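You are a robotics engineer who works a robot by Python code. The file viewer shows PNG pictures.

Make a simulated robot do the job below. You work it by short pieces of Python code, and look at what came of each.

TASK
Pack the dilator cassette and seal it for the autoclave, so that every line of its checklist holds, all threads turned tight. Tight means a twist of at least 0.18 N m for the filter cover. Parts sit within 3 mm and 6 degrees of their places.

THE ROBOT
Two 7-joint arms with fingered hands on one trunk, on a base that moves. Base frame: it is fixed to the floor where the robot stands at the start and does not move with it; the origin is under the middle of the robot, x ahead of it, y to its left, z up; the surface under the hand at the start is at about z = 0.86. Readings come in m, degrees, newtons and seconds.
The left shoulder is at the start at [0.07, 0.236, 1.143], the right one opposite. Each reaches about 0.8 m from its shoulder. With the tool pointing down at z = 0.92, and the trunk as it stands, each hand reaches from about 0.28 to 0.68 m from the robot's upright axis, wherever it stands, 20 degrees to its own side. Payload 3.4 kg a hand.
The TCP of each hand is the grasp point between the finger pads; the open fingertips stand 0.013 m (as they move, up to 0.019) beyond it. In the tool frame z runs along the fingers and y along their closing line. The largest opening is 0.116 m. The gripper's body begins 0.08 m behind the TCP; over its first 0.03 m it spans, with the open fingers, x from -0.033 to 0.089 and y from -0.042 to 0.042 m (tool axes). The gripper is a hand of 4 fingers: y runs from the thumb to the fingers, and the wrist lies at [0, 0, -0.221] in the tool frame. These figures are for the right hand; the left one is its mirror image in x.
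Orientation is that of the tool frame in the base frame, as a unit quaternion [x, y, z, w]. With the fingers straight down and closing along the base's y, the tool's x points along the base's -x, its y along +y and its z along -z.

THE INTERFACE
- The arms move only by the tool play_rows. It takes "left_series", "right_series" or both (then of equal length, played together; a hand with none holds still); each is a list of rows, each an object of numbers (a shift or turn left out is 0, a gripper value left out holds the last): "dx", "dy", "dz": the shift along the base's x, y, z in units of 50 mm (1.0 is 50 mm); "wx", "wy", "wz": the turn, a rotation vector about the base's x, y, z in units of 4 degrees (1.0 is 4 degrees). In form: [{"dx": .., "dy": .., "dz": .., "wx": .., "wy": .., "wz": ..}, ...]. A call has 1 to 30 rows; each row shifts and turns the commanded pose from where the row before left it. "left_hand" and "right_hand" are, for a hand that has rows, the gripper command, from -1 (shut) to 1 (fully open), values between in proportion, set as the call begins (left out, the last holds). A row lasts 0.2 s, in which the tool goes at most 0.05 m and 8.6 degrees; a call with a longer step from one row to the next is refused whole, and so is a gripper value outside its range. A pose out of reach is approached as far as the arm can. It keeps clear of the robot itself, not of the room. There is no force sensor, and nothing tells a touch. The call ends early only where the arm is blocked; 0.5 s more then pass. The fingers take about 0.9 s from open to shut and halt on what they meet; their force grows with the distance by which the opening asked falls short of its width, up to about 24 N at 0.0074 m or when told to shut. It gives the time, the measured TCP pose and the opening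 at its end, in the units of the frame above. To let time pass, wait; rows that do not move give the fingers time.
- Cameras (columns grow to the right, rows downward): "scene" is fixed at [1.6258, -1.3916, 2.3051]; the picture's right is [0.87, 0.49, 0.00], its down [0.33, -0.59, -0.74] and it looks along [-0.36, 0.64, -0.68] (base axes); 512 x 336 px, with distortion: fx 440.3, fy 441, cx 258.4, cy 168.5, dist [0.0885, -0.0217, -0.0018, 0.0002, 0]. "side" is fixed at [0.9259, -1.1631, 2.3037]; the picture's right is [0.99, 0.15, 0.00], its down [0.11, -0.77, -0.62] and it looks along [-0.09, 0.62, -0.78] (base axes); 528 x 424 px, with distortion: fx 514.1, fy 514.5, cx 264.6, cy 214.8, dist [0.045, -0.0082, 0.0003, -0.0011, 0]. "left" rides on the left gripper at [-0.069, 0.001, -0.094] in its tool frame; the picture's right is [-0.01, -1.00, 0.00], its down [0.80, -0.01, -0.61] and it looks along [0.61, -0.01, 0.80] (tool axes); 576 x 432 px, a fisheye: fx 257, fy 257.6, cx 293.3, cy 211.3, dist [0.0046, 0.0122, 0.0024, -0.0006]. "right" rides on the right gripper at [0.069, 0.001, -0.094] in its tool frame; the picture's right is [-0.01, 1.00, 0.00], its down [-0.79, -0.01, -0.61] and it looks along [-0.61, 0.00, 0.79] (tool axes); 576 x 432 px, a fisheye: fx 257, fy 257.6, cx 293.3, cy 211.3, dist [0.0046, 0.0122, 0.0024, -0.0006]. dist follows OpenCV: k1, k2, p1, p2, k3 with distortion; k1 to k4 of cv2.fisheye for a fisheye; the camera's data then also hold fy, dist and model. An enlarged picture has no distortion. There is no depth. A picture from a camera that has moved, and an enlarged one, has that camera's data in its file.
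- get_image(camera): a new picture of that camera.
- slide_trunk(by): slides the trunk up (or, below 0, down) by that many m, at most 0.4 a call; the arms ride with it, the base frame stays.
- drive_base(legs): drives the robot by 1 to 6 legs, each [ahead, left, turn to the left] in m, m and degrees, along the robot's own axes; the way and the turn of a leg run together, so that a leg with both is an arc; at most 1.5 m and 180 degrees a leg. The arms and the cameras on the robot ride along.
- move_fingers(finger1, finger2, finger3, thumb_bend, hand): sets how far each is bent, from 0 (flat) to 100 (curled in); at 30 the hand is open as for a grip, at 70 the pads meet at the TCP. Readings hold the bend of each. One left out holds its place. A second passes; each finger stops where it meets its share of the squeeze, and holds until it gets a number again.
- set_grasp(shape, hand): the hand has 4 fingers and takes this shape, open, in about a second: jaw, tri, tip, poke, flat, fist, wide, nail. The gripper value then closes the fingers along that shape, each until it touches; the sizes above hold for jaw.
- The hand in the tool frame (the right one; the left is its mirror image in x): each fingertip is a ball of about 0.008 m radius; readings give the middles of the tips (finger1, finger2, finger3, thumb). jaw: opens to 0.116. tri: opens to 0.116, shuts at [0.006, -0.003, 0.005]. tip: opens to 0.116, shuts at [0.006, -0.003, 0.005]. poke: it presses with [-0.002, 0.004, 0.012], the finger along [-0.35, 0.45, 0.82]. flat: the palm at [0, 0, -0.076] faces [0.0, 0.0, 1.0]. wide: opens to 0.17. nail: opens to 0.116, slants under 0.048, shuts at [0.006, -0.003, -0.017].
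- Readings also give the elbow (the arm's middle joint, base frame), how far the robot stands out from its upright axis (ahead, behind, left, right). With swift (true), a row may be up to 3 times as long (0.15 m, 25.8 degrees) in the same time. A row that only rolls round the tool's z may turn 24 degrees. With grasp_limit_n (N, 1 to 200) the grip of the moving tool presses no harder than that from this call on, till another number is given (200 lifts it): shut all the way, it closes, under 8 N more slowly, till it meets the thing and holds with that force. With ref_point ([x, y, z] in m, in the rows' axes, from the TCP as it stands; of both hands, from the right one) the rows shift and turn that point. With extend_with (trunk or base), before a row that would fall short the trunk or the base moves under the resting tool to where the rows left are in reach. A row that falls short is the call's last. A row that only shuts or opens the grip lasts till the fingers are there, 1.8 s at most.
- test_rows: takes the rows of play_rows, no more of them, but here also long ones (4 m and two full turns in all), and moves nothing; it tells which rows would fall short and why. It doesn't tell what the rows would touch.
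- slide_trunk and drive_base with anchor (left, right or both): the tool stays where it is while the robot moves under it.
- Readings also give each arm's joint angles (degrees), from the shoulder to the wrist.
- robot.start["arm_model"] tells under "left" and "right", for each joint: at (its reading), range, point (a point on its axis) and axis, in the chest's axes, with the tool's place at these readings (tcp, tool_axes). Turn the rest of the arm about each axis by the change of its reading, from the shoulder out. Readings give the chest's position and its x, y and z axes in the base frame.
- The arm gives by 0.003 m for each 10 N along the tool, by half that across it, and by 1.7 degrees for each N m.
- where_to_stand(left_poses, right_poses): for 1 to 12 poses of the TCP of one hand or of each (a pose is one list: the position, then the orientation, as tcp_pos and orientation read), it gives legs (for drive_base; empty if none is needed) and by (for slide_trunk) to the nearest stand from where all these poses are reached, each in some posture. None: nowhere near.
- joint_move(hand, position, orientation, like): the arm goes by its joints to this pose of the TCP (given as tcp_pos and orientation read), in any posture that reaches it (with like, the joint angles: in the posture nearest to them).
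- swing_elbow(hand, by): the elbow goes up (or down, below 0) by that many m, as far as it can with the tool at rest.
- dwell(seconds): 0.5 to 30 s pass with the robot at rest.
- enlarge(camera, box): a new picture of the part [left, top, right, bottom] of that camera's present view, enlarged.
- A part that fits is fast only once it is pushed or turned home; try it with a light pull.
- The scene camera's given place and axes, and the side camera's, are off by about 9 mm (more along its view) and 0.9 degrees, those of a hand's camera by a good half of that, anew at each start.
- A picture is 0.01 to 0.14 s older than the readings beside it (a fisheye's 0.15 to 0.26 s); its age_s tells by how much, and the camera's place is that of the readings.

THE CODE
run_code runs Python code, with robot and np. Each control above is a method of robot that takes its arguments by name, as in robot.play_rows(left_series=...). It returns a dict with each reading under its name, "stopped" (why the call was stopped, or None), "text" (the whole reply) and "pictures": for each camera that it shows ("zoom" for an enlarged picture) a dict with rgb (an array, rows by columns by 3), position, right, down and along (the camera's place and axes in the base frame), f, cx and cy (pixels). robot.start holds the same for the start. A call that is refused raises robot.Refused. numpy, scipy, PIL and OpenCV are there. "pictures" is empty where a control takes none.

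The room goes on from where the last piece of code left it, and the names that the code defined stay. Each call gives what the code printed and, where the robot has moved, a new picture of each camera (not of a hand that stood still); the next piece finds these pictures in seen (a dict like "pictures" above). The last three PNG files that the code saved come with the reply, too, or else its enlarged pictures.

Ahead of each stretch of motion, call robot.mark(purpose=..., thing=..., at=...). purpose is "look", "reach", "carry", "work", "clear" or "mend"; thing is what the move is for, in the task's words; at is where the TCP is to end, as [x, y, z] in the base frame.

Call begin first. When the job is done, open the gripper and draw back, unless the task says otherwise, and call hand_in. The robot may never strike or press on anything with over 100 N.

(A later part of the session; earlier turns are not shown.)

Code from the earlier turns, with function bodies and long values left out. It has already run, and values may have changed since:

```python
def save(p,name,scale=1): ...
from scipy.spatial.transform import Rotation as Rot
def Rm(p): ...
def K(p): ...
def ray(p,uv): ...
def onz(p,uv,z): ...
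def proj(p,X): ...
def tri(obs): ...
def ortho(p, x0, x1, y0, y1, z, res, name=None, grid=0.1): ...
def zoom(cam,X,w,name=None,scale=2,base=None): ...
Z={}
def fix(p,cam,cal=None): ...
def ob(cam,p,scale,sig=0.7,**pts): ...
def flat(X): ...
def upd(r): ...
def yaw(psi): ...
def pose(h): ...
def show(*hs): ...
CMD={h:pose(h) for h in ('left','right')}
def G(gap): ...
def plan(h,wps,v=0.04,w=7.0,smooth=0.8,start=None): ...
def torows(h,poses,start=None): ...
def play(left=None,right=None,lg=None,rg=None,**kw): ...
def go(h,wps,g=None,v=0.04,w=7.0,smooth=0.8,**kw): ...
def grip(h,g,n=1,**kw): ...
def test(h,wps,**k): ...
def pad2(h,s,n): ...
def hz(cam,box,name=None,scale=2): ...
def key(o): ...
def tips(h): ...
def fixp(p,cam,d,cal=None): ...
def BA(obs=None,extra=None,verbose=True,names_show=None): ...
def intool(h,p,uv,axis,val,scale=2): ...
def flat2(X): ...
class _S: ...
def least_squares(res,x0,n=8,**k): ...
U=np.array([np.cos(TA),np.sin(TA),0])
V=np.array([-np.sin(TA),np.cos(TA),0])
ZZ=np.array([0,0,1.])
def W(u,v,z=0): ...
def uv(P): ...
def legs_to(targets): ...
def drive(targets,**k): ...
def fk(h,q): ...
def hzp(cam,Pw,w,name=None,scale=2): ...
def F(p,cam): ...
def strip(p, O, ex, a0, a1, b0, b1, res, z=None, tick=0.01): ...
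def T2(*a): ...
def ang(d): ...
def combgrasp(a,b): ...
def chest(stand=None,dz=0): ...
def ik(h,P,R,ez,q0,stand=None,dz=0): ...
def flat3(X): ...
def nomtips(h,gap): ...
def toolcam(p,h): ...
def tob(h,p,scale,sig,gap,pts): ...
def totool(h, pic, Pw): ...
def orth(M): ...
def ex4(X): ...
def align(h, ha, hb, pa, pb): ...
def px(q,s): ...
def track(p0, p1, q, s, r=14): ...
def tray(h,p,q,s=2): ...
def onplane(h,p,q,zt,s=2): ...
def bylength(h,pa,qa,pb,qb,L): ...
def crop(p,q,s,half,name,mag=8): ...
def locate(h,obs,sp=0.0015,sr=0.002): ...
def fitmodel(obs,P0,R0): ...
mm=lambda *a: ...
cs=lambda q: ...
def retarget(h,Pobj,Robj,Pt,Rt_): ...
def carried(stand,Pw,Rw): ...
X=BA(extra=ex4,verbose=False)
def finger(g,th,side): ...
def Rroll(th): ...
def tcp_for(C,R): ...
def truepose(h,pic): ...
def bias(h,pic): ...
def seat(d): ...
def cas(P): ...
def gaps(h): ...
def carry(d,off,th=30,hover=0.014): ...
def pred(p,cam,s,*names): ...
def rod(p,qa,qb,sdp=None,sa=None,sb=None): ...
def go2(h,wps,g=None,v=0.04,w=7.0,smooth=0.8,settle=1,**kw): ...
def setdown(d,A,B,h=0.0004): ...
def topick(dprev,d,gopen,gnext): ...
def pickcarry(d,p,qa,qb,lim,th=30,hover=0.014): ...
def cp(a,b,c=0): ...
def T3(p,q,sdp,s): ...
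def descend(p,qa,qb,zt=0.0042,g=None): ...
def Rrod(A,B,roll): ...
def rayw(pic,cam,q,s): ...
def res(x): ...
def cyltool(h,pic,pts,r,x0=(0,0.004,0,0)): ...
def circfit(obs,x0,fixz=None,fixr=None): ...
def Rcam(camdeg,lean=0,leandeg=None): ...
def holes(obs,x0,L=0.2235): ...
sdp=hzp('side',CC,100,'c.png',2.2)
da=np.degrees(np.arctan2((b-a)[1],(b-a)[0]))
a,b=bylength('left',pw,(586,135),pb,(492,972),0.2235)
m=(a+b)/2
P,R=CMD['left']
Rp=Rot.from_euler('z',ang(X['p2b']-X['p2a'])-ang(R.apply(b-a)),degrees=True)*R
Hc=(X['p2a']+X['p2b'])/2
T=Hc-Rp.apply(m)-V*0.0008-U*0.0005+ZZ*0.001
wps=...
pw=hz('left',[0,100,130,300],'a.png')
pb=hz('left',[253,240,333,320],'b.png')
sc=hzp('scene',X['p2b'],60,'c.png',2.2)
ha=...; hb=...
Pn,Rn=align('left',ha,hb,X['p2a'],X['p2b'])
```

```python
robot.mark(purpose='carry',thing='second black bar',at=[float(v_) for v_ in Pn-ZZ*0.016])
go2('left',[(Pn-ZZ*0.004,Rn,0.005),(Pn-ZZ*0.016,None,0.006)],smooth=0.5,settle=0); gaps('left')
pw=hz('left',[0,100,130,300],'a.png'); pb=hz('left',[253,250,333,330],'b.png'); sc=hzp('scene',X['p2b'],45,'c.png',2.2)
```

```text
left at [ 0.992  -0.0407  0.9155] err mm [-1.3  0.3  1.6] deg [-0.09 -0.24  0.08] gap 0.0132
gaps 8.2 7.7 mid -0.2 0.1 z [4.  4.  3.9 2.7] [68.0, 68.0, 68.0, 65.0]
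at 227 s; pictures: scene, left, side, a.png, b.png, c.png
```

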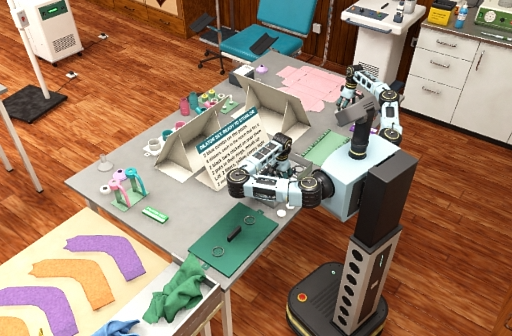

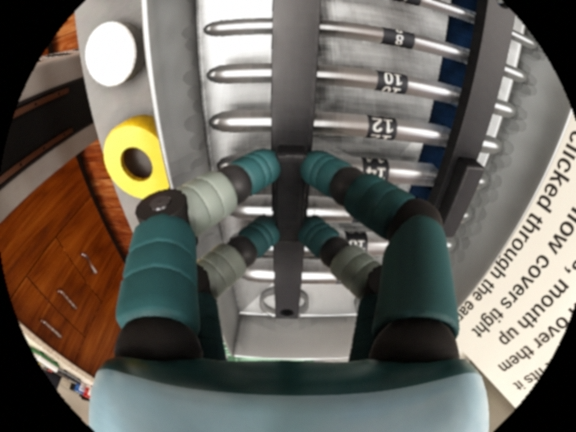

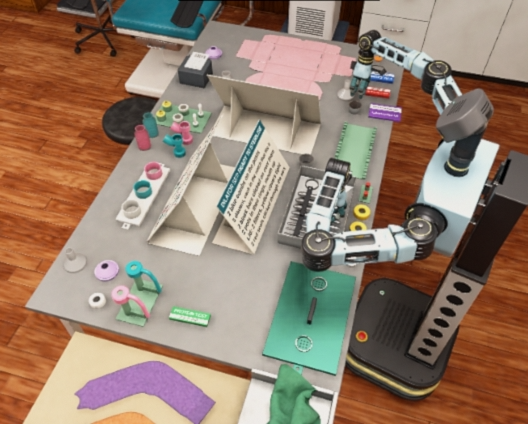

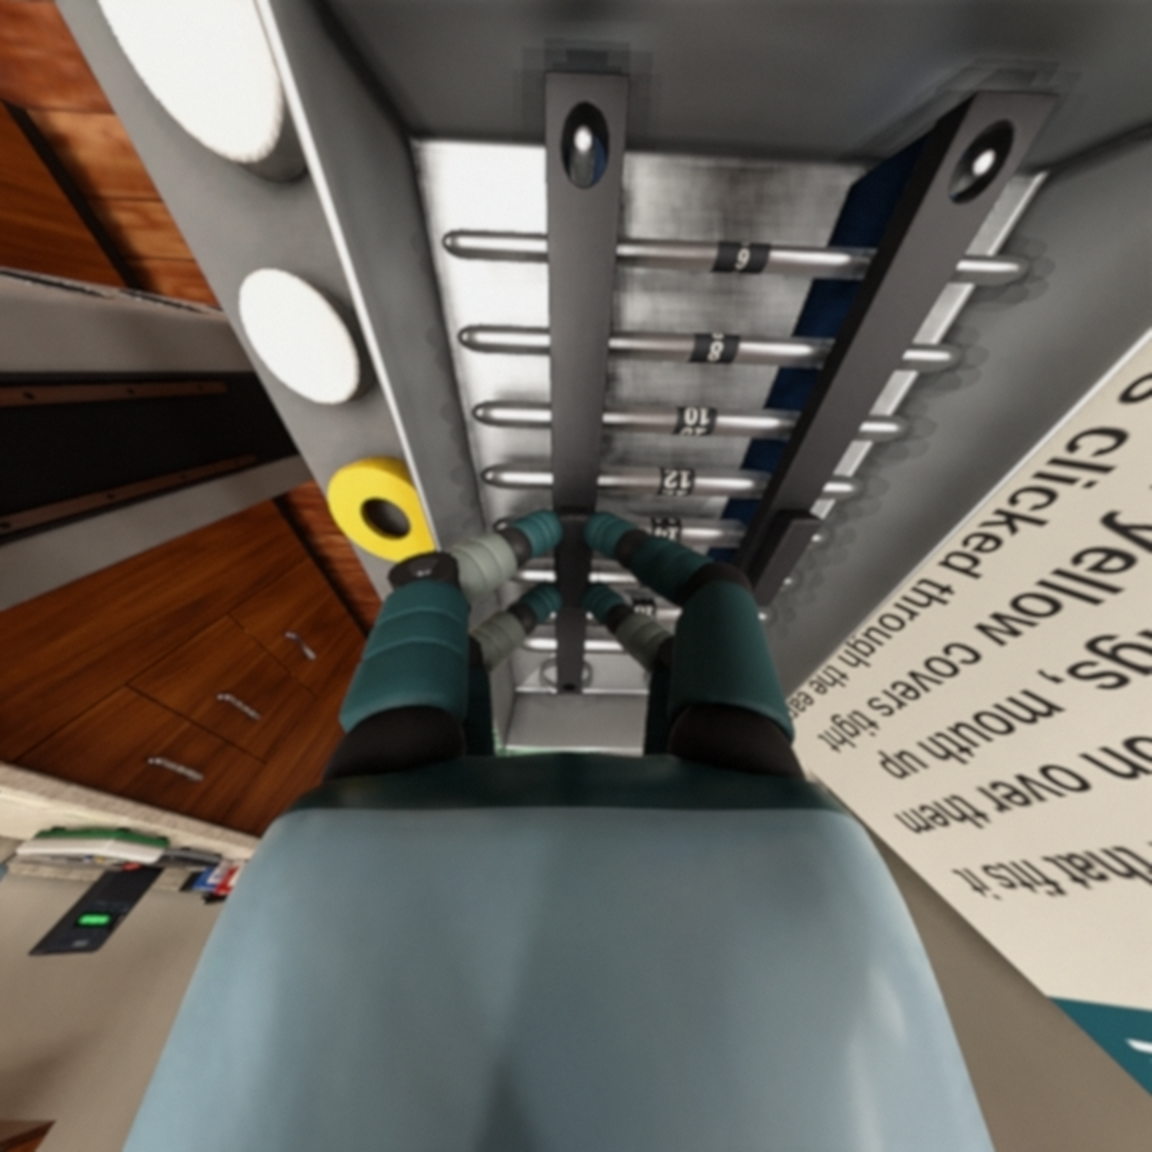

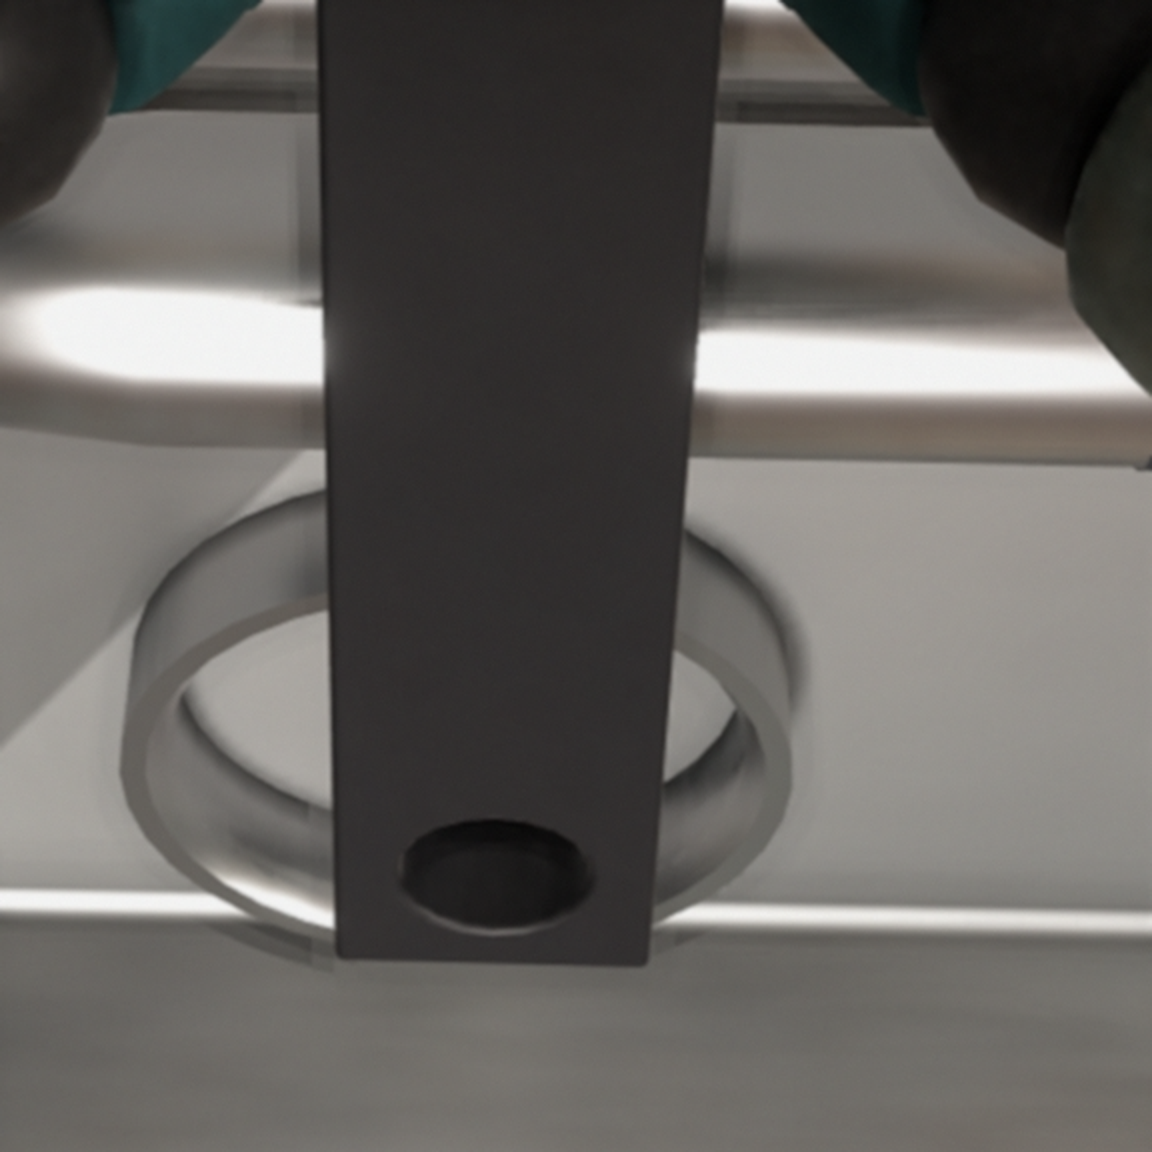

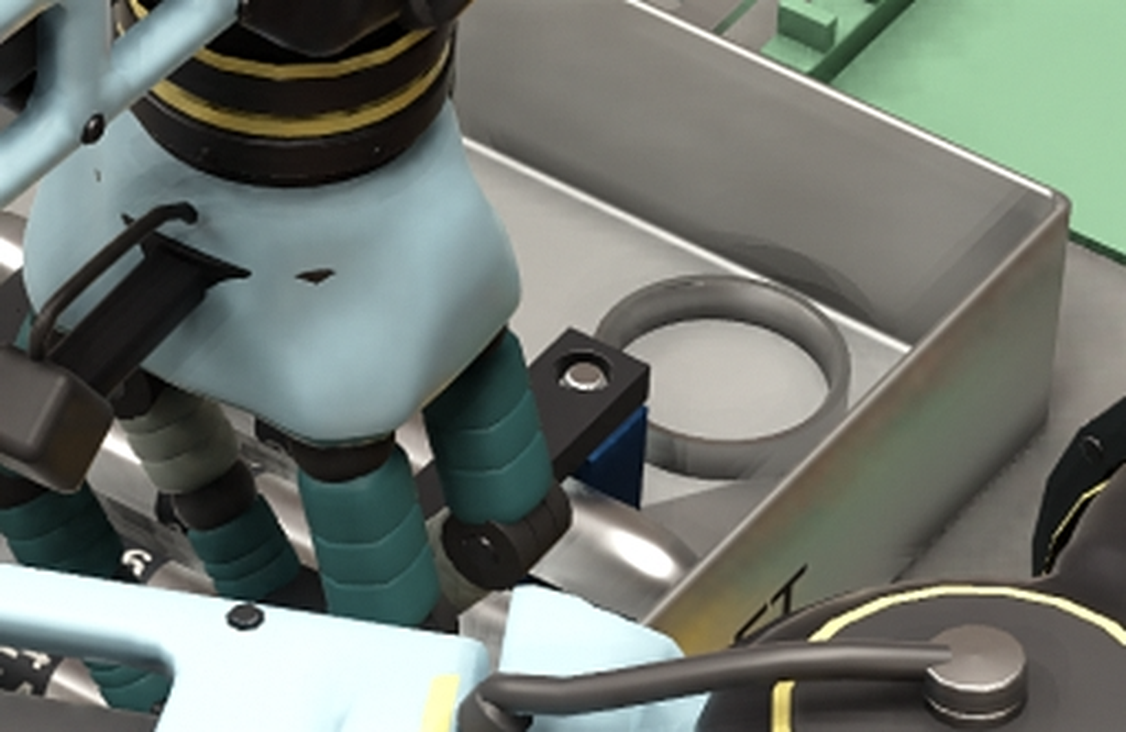

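```python
locate('left',[(pw,(583,139),2,X['p2a']),(pw,(984,161),2,X['p1a']),(pb,(457,777),2,X['ring2'])]); bias('left',pw)
def holes(obs,x0,L=0.2235,sz=0.002):
    def res(x):
        A,B=x[:3],x[3:]
        return np.r_[np.concatenate([(proj(F(a,c),(A,B)[k])[0]-px(q,s))/w for k,a,c,q,s,w in obs]),(np.linalg.norm(A-B)-L)/0.0003,(A[2]-B[2])/sz]
    x=least_squares(res,x0).x; print('holes',uv(x[:3]).round(4),uv(x[3:]).round(4),res(x).round(1)); return x[:3],x[3:]
print('post in scene',proj(F(sc,'scene'),X['p2b'])[0]*2.2)
ha,hb=holes([(0,pw,'left',(584,146),2,0.7),(1,pb,'left',(497,878),2,1.5),(1,sc,'scene',(583,371),2.2,0.7)],np.r_[X['p2a'],X['p2b']]+0.0,sz=0.01)
print(uv(X['p2a']),uv(X['p2b']))
q=hzp('scene',X['p2b'],20,'a.png',2.2); q2=hzp('side',X['p2b'],30,'b.png',2.2)
```

```text
located [ 0.01  0.04 -0.01] [-1.3  2.8  2.2] res px [-0.2  0.1  0.3  0.2  0.  -0. ]
true-cmd (u,v,z) mm [-1.5  2.   3.4] rot [ 0.04 -0.09  0.01]
post in scene [581.6415 373.8667]
holes [ 0.9887 -0.017   0.9023] [0.9879 0.2064 0.9096] [  0.   -0.   -0.6  -1.1  -0.3 -16.4  -0.1  -0.7]
[ 0.9891 -0.0177  0.9027] [0.9885 0.2061 0.9027]
at 227 s; pictures: a.png, b.png
```

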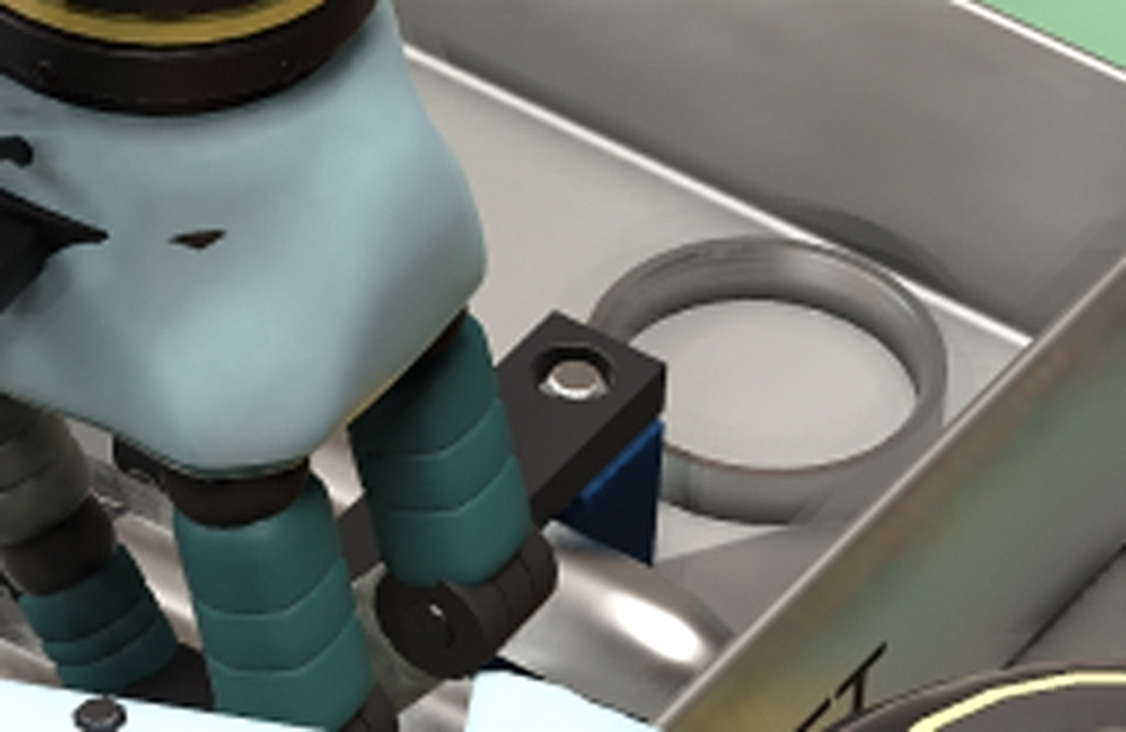

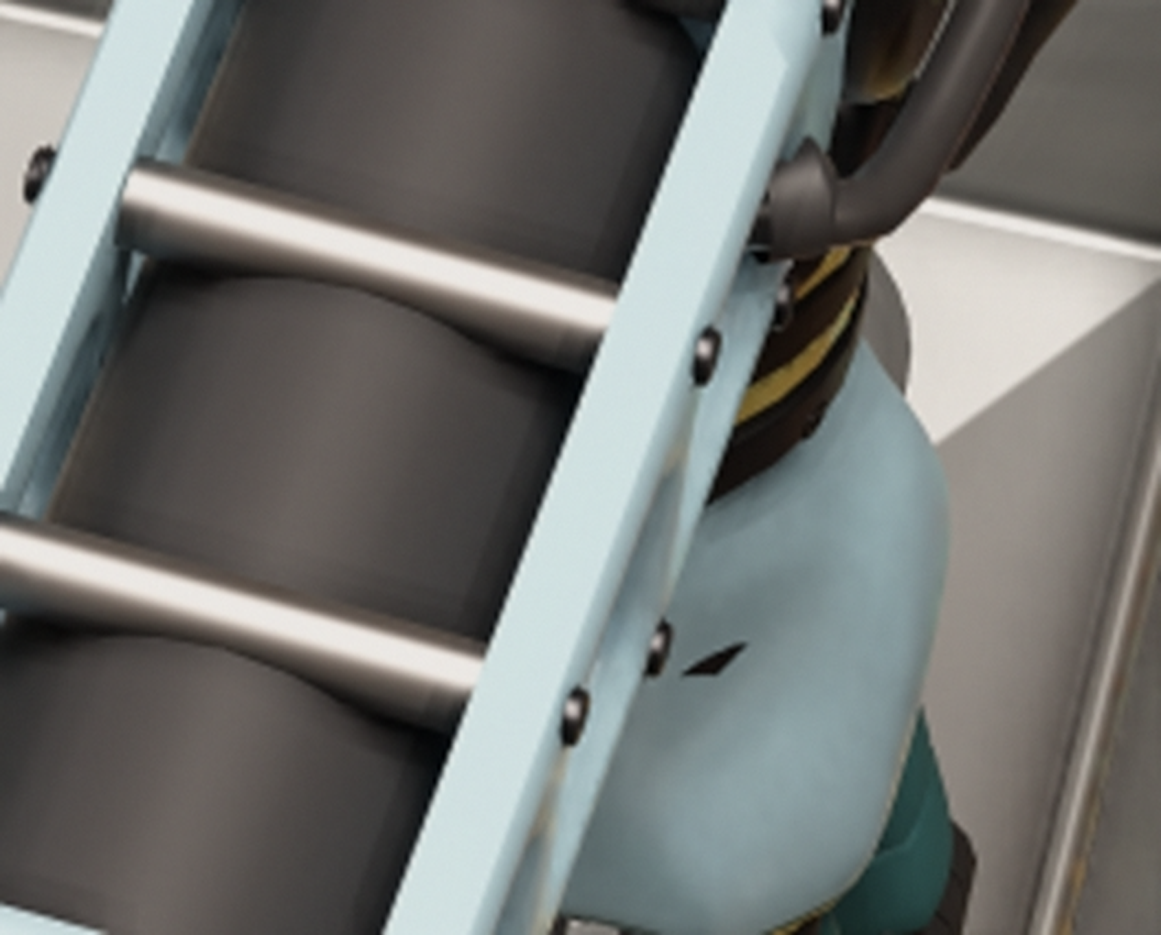

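```python
pw=hz('left',[0,100,130,300],'a.png'); pb=hz('left',[253,250,333,330],'b.png'); print(pb.get('age_s'))
```

```text
0.227
at 227 s; pictures: a.png, b.png
```

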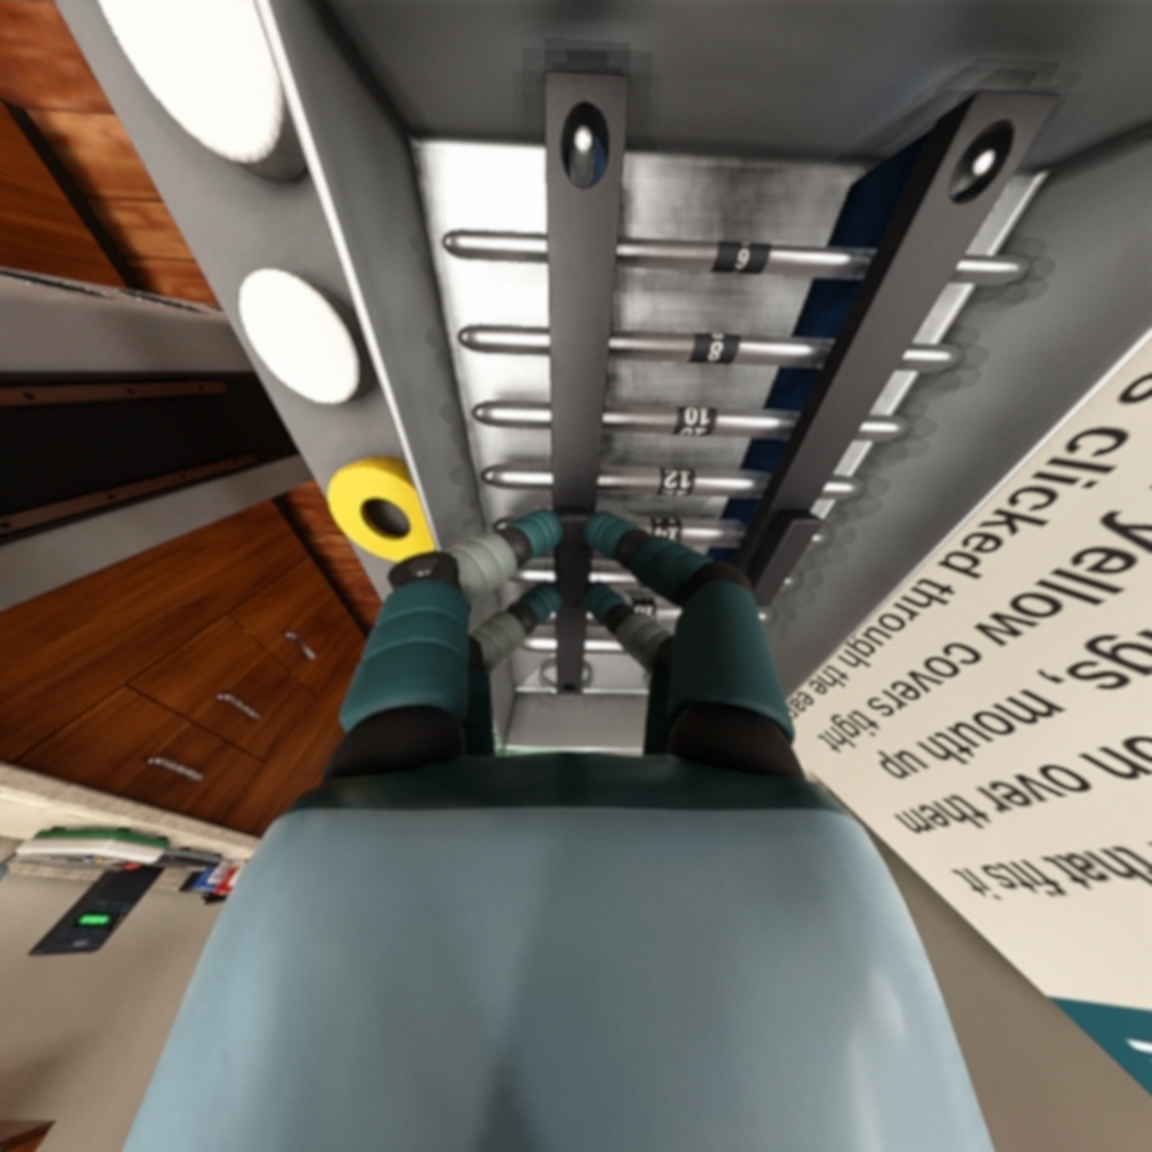

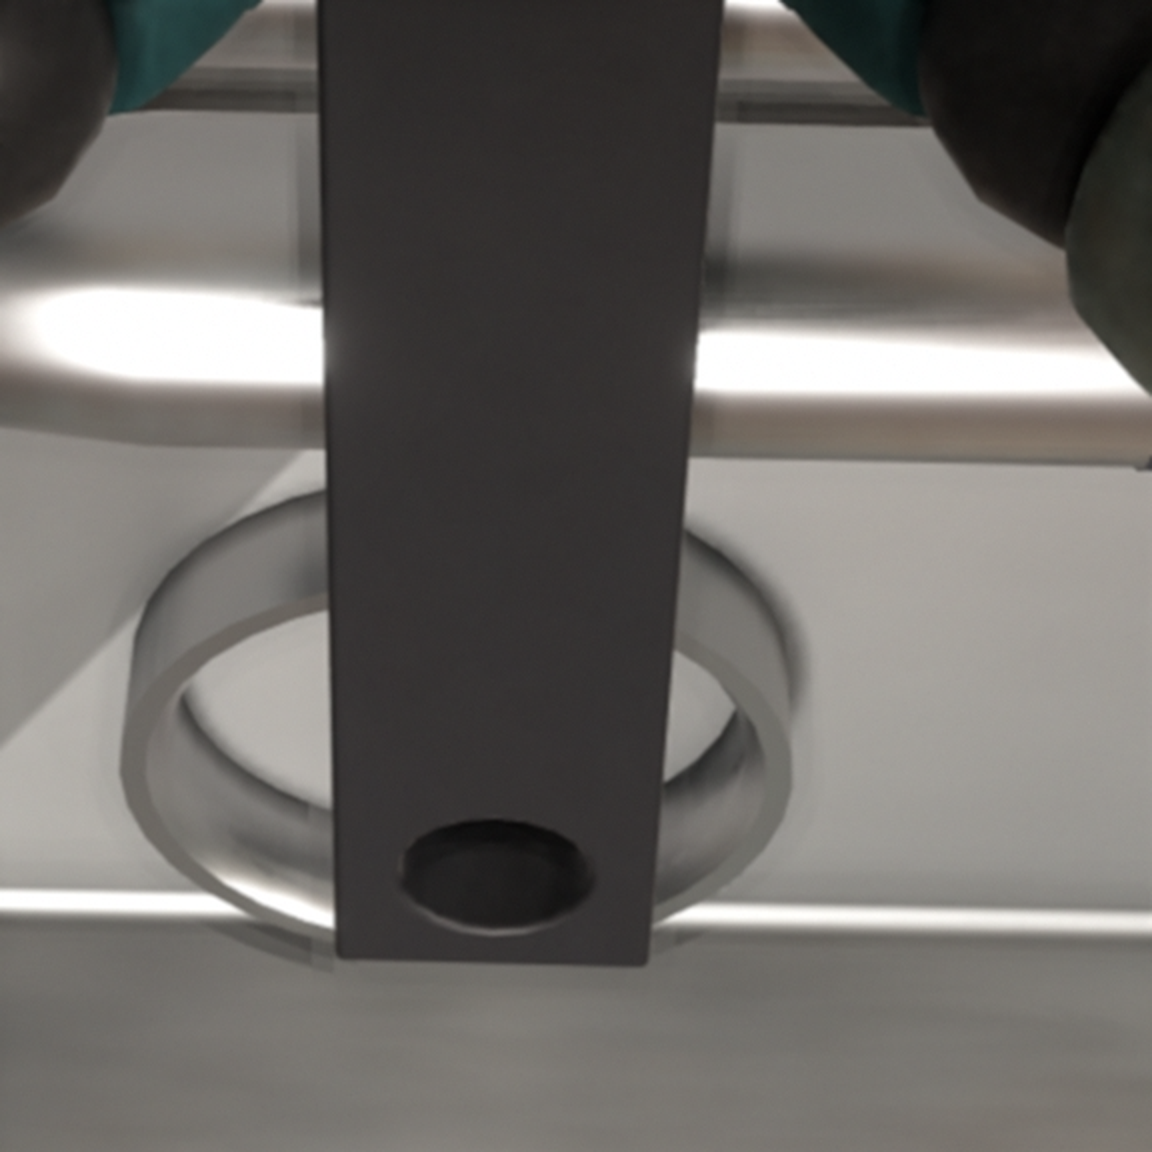

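```python
upd(robot.dwell(seconds=0.5))
pw=hz('left',[0,100,130,300],'a.png'); pb=hz('left',[253,250,333,330],'b.png'); sc=hzp('scene',X['p2b'],45,'c.png',2.2)
```

```text
at 227 s; pictures: scene, side, a.png, b.png, c.png
```

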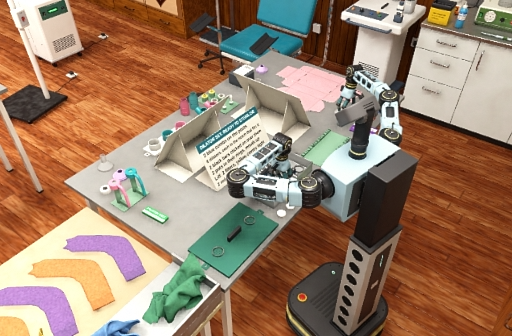

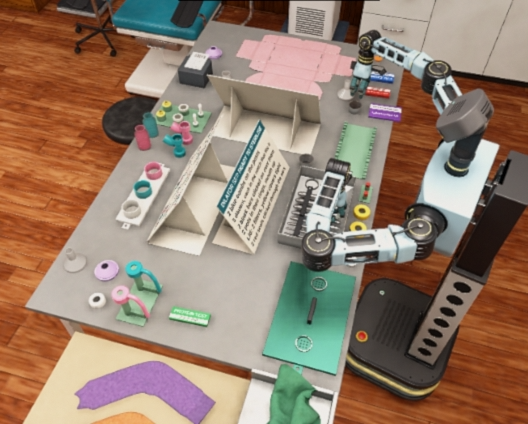

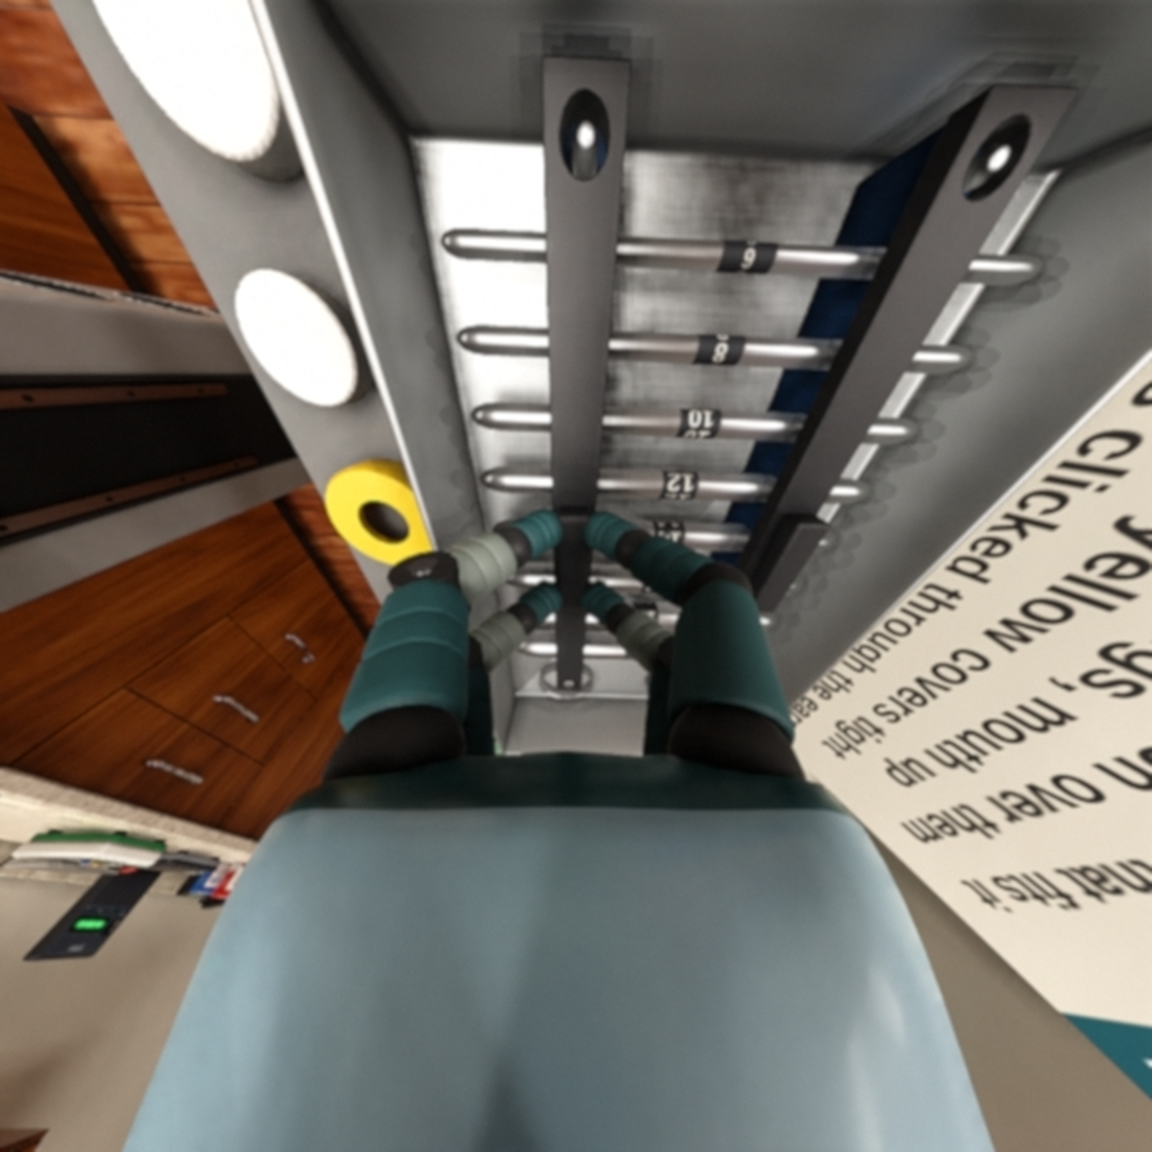

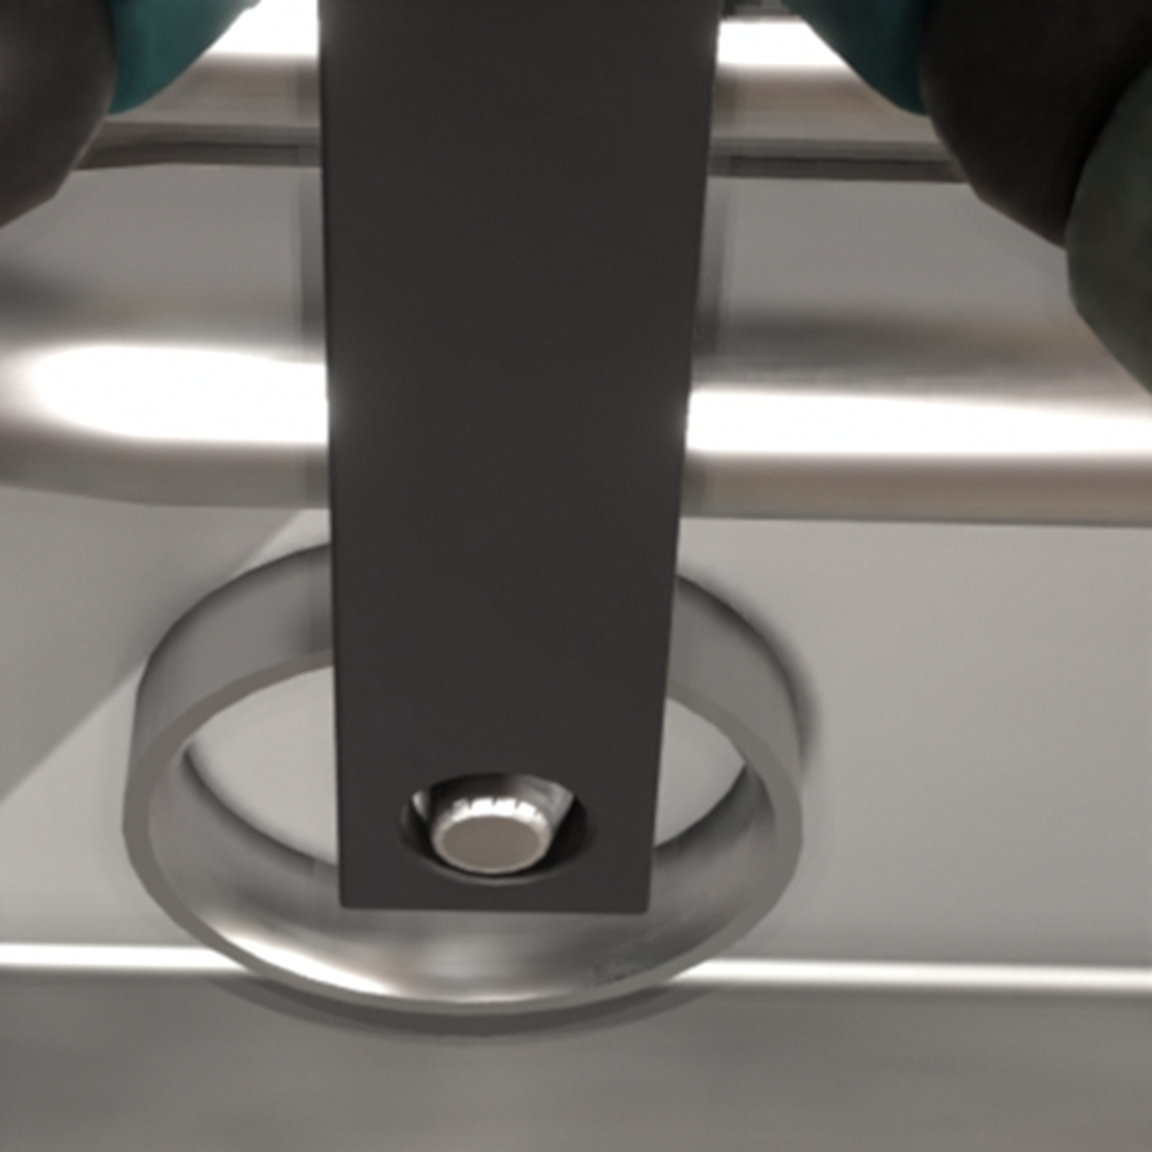

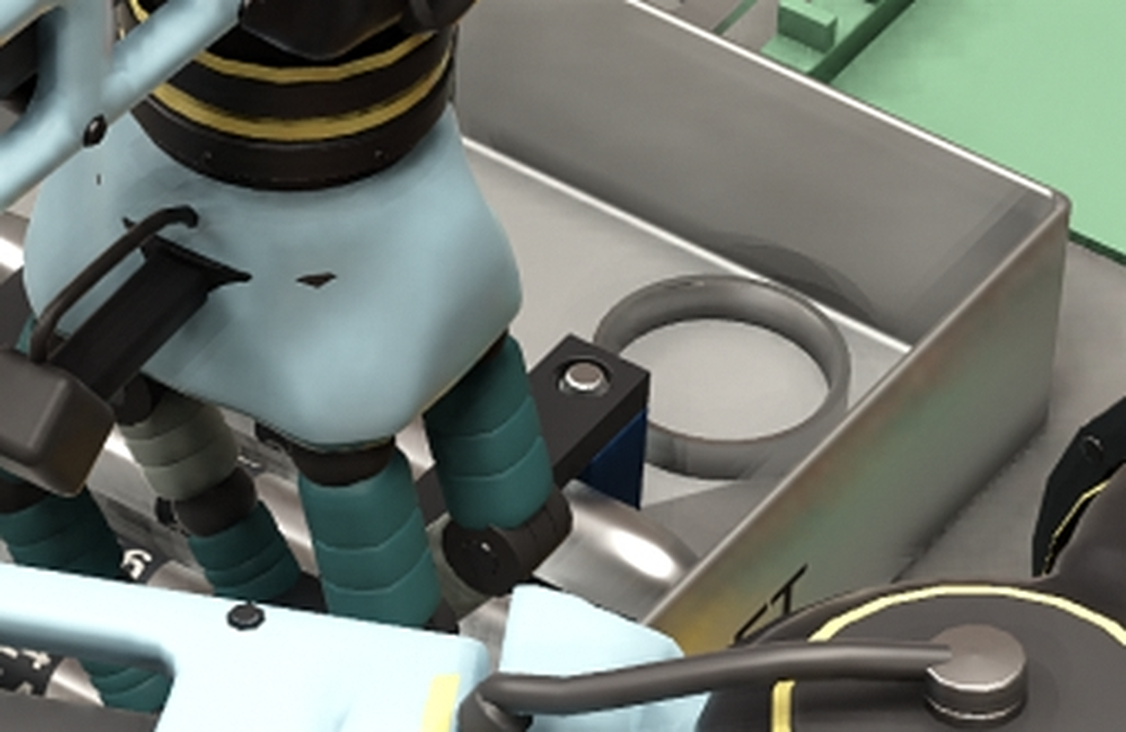

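```python
P0,R0=CMD['left']; robot.mark(purpose='work',thing='second black bar',at=[float(v_) for v_ in P0-ZZ*0.007])
go2('left',[(P0-ZZ*0.007,None,0.003)],smooth=0.3,settle=1); pb0=hz('left',[253,250,333,330],'a.png')
go2('left',[(P0+ZZ*0.003,None,0.005)],smooth=0.3,settle=1); gaps('left')
pb=hz('left',[253,250,333,330],'b.png'); sc=hzp('scene',X['p2b'],45,'c.png',2.2)
```

```text
left at [ 0.9922 -0.0426  0.9139] err mm [-1.1 -1.6  7. ] deg [-0.08  0.09  0.08] gap 0.0135
  left at [ 0.9929 -0.0413  0.9141] err mm [-0.4 -0.3 -2.8] deg [-0.18 -0.31  0.08] gap 0.0134
gaps 7.9 7.7 mid -0.0 0.1 z [4.  4.  3.9 3.3] [68.0, 68.0, 68.0, 65.0]
at 229 s; pictures: scene, side, a.png, b.png, c.png
```

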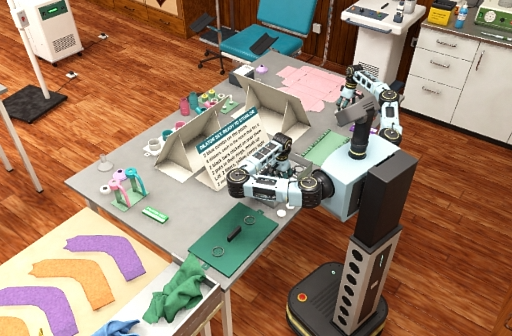

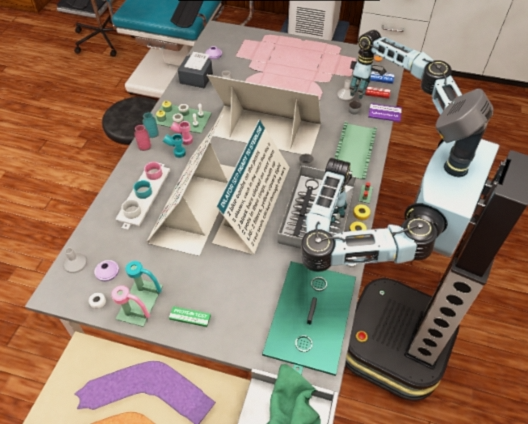

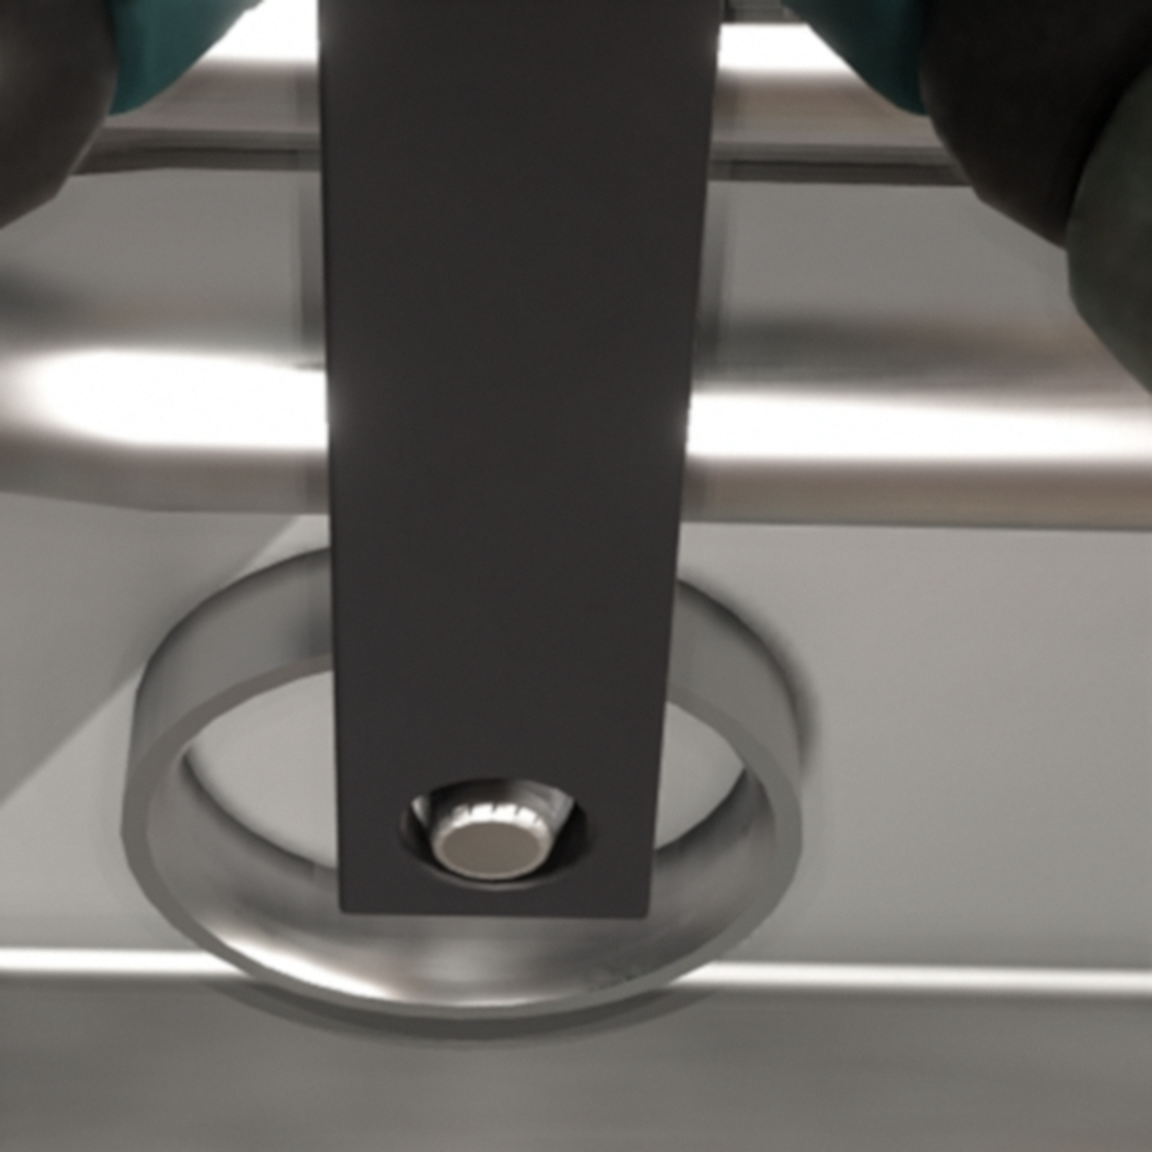

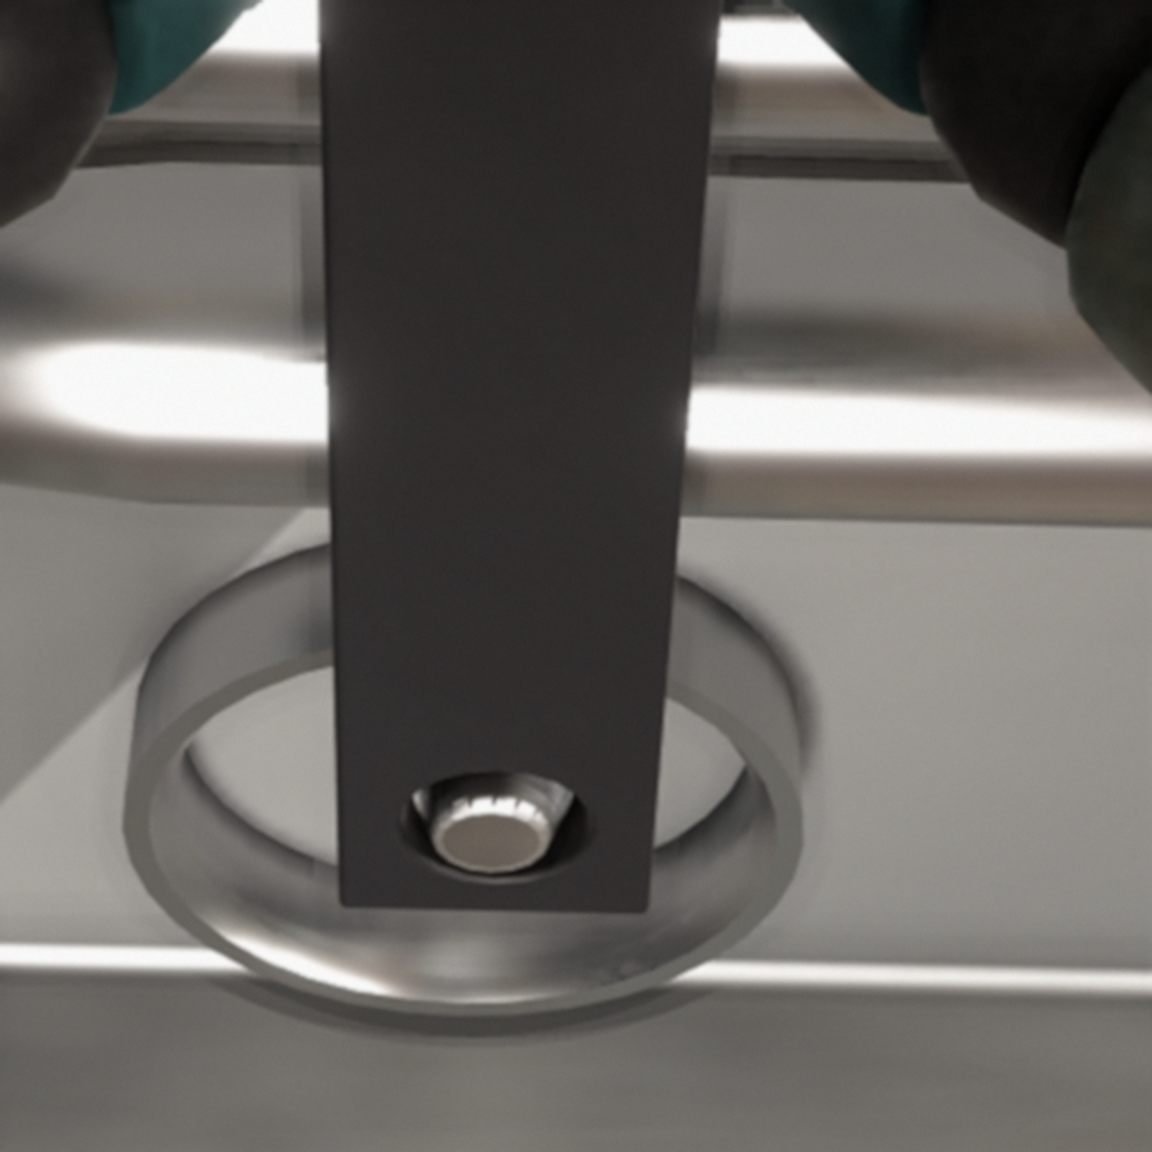

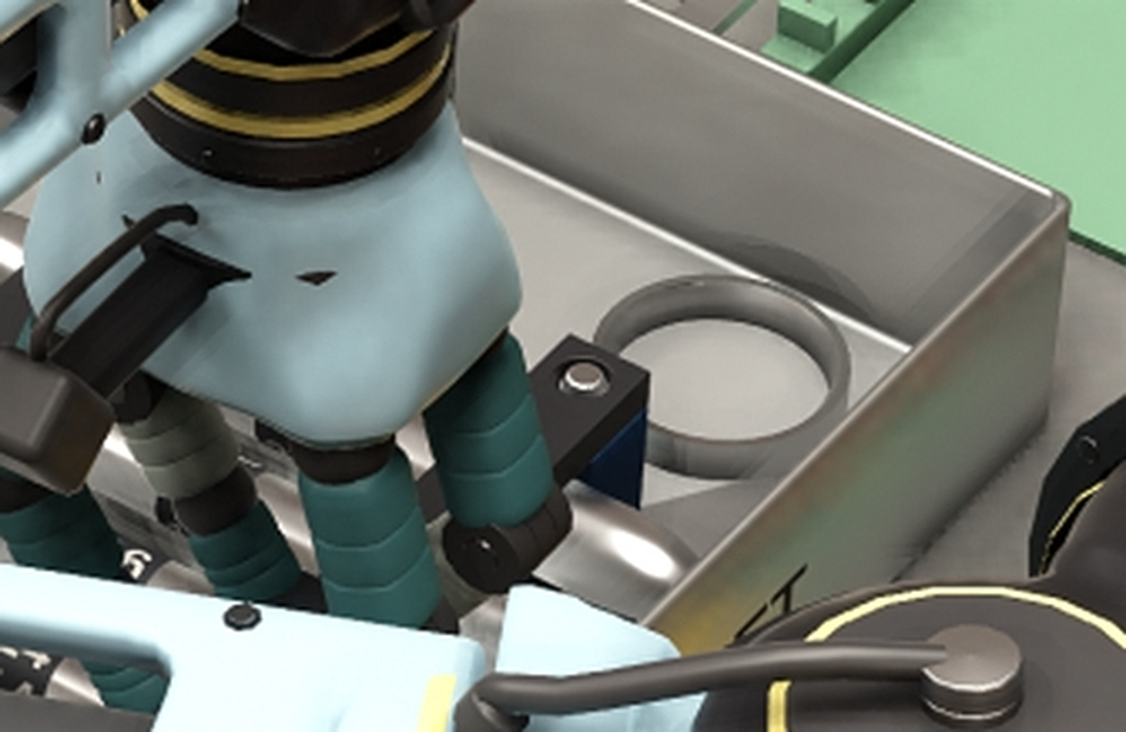

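```python
pr=hz('right',[240,85,360,205],'a.png'); Z['lid_sc']=hzp('scene',W(1.009,-0.267,0.88),100,'b.png',2.2); Z['lid_sd']=hzp('side',W(1.009,-0.267,0.88),150,'c.png',2.2)
```

```text
at 229 s; pictures: a.png, b.png, c.png
```

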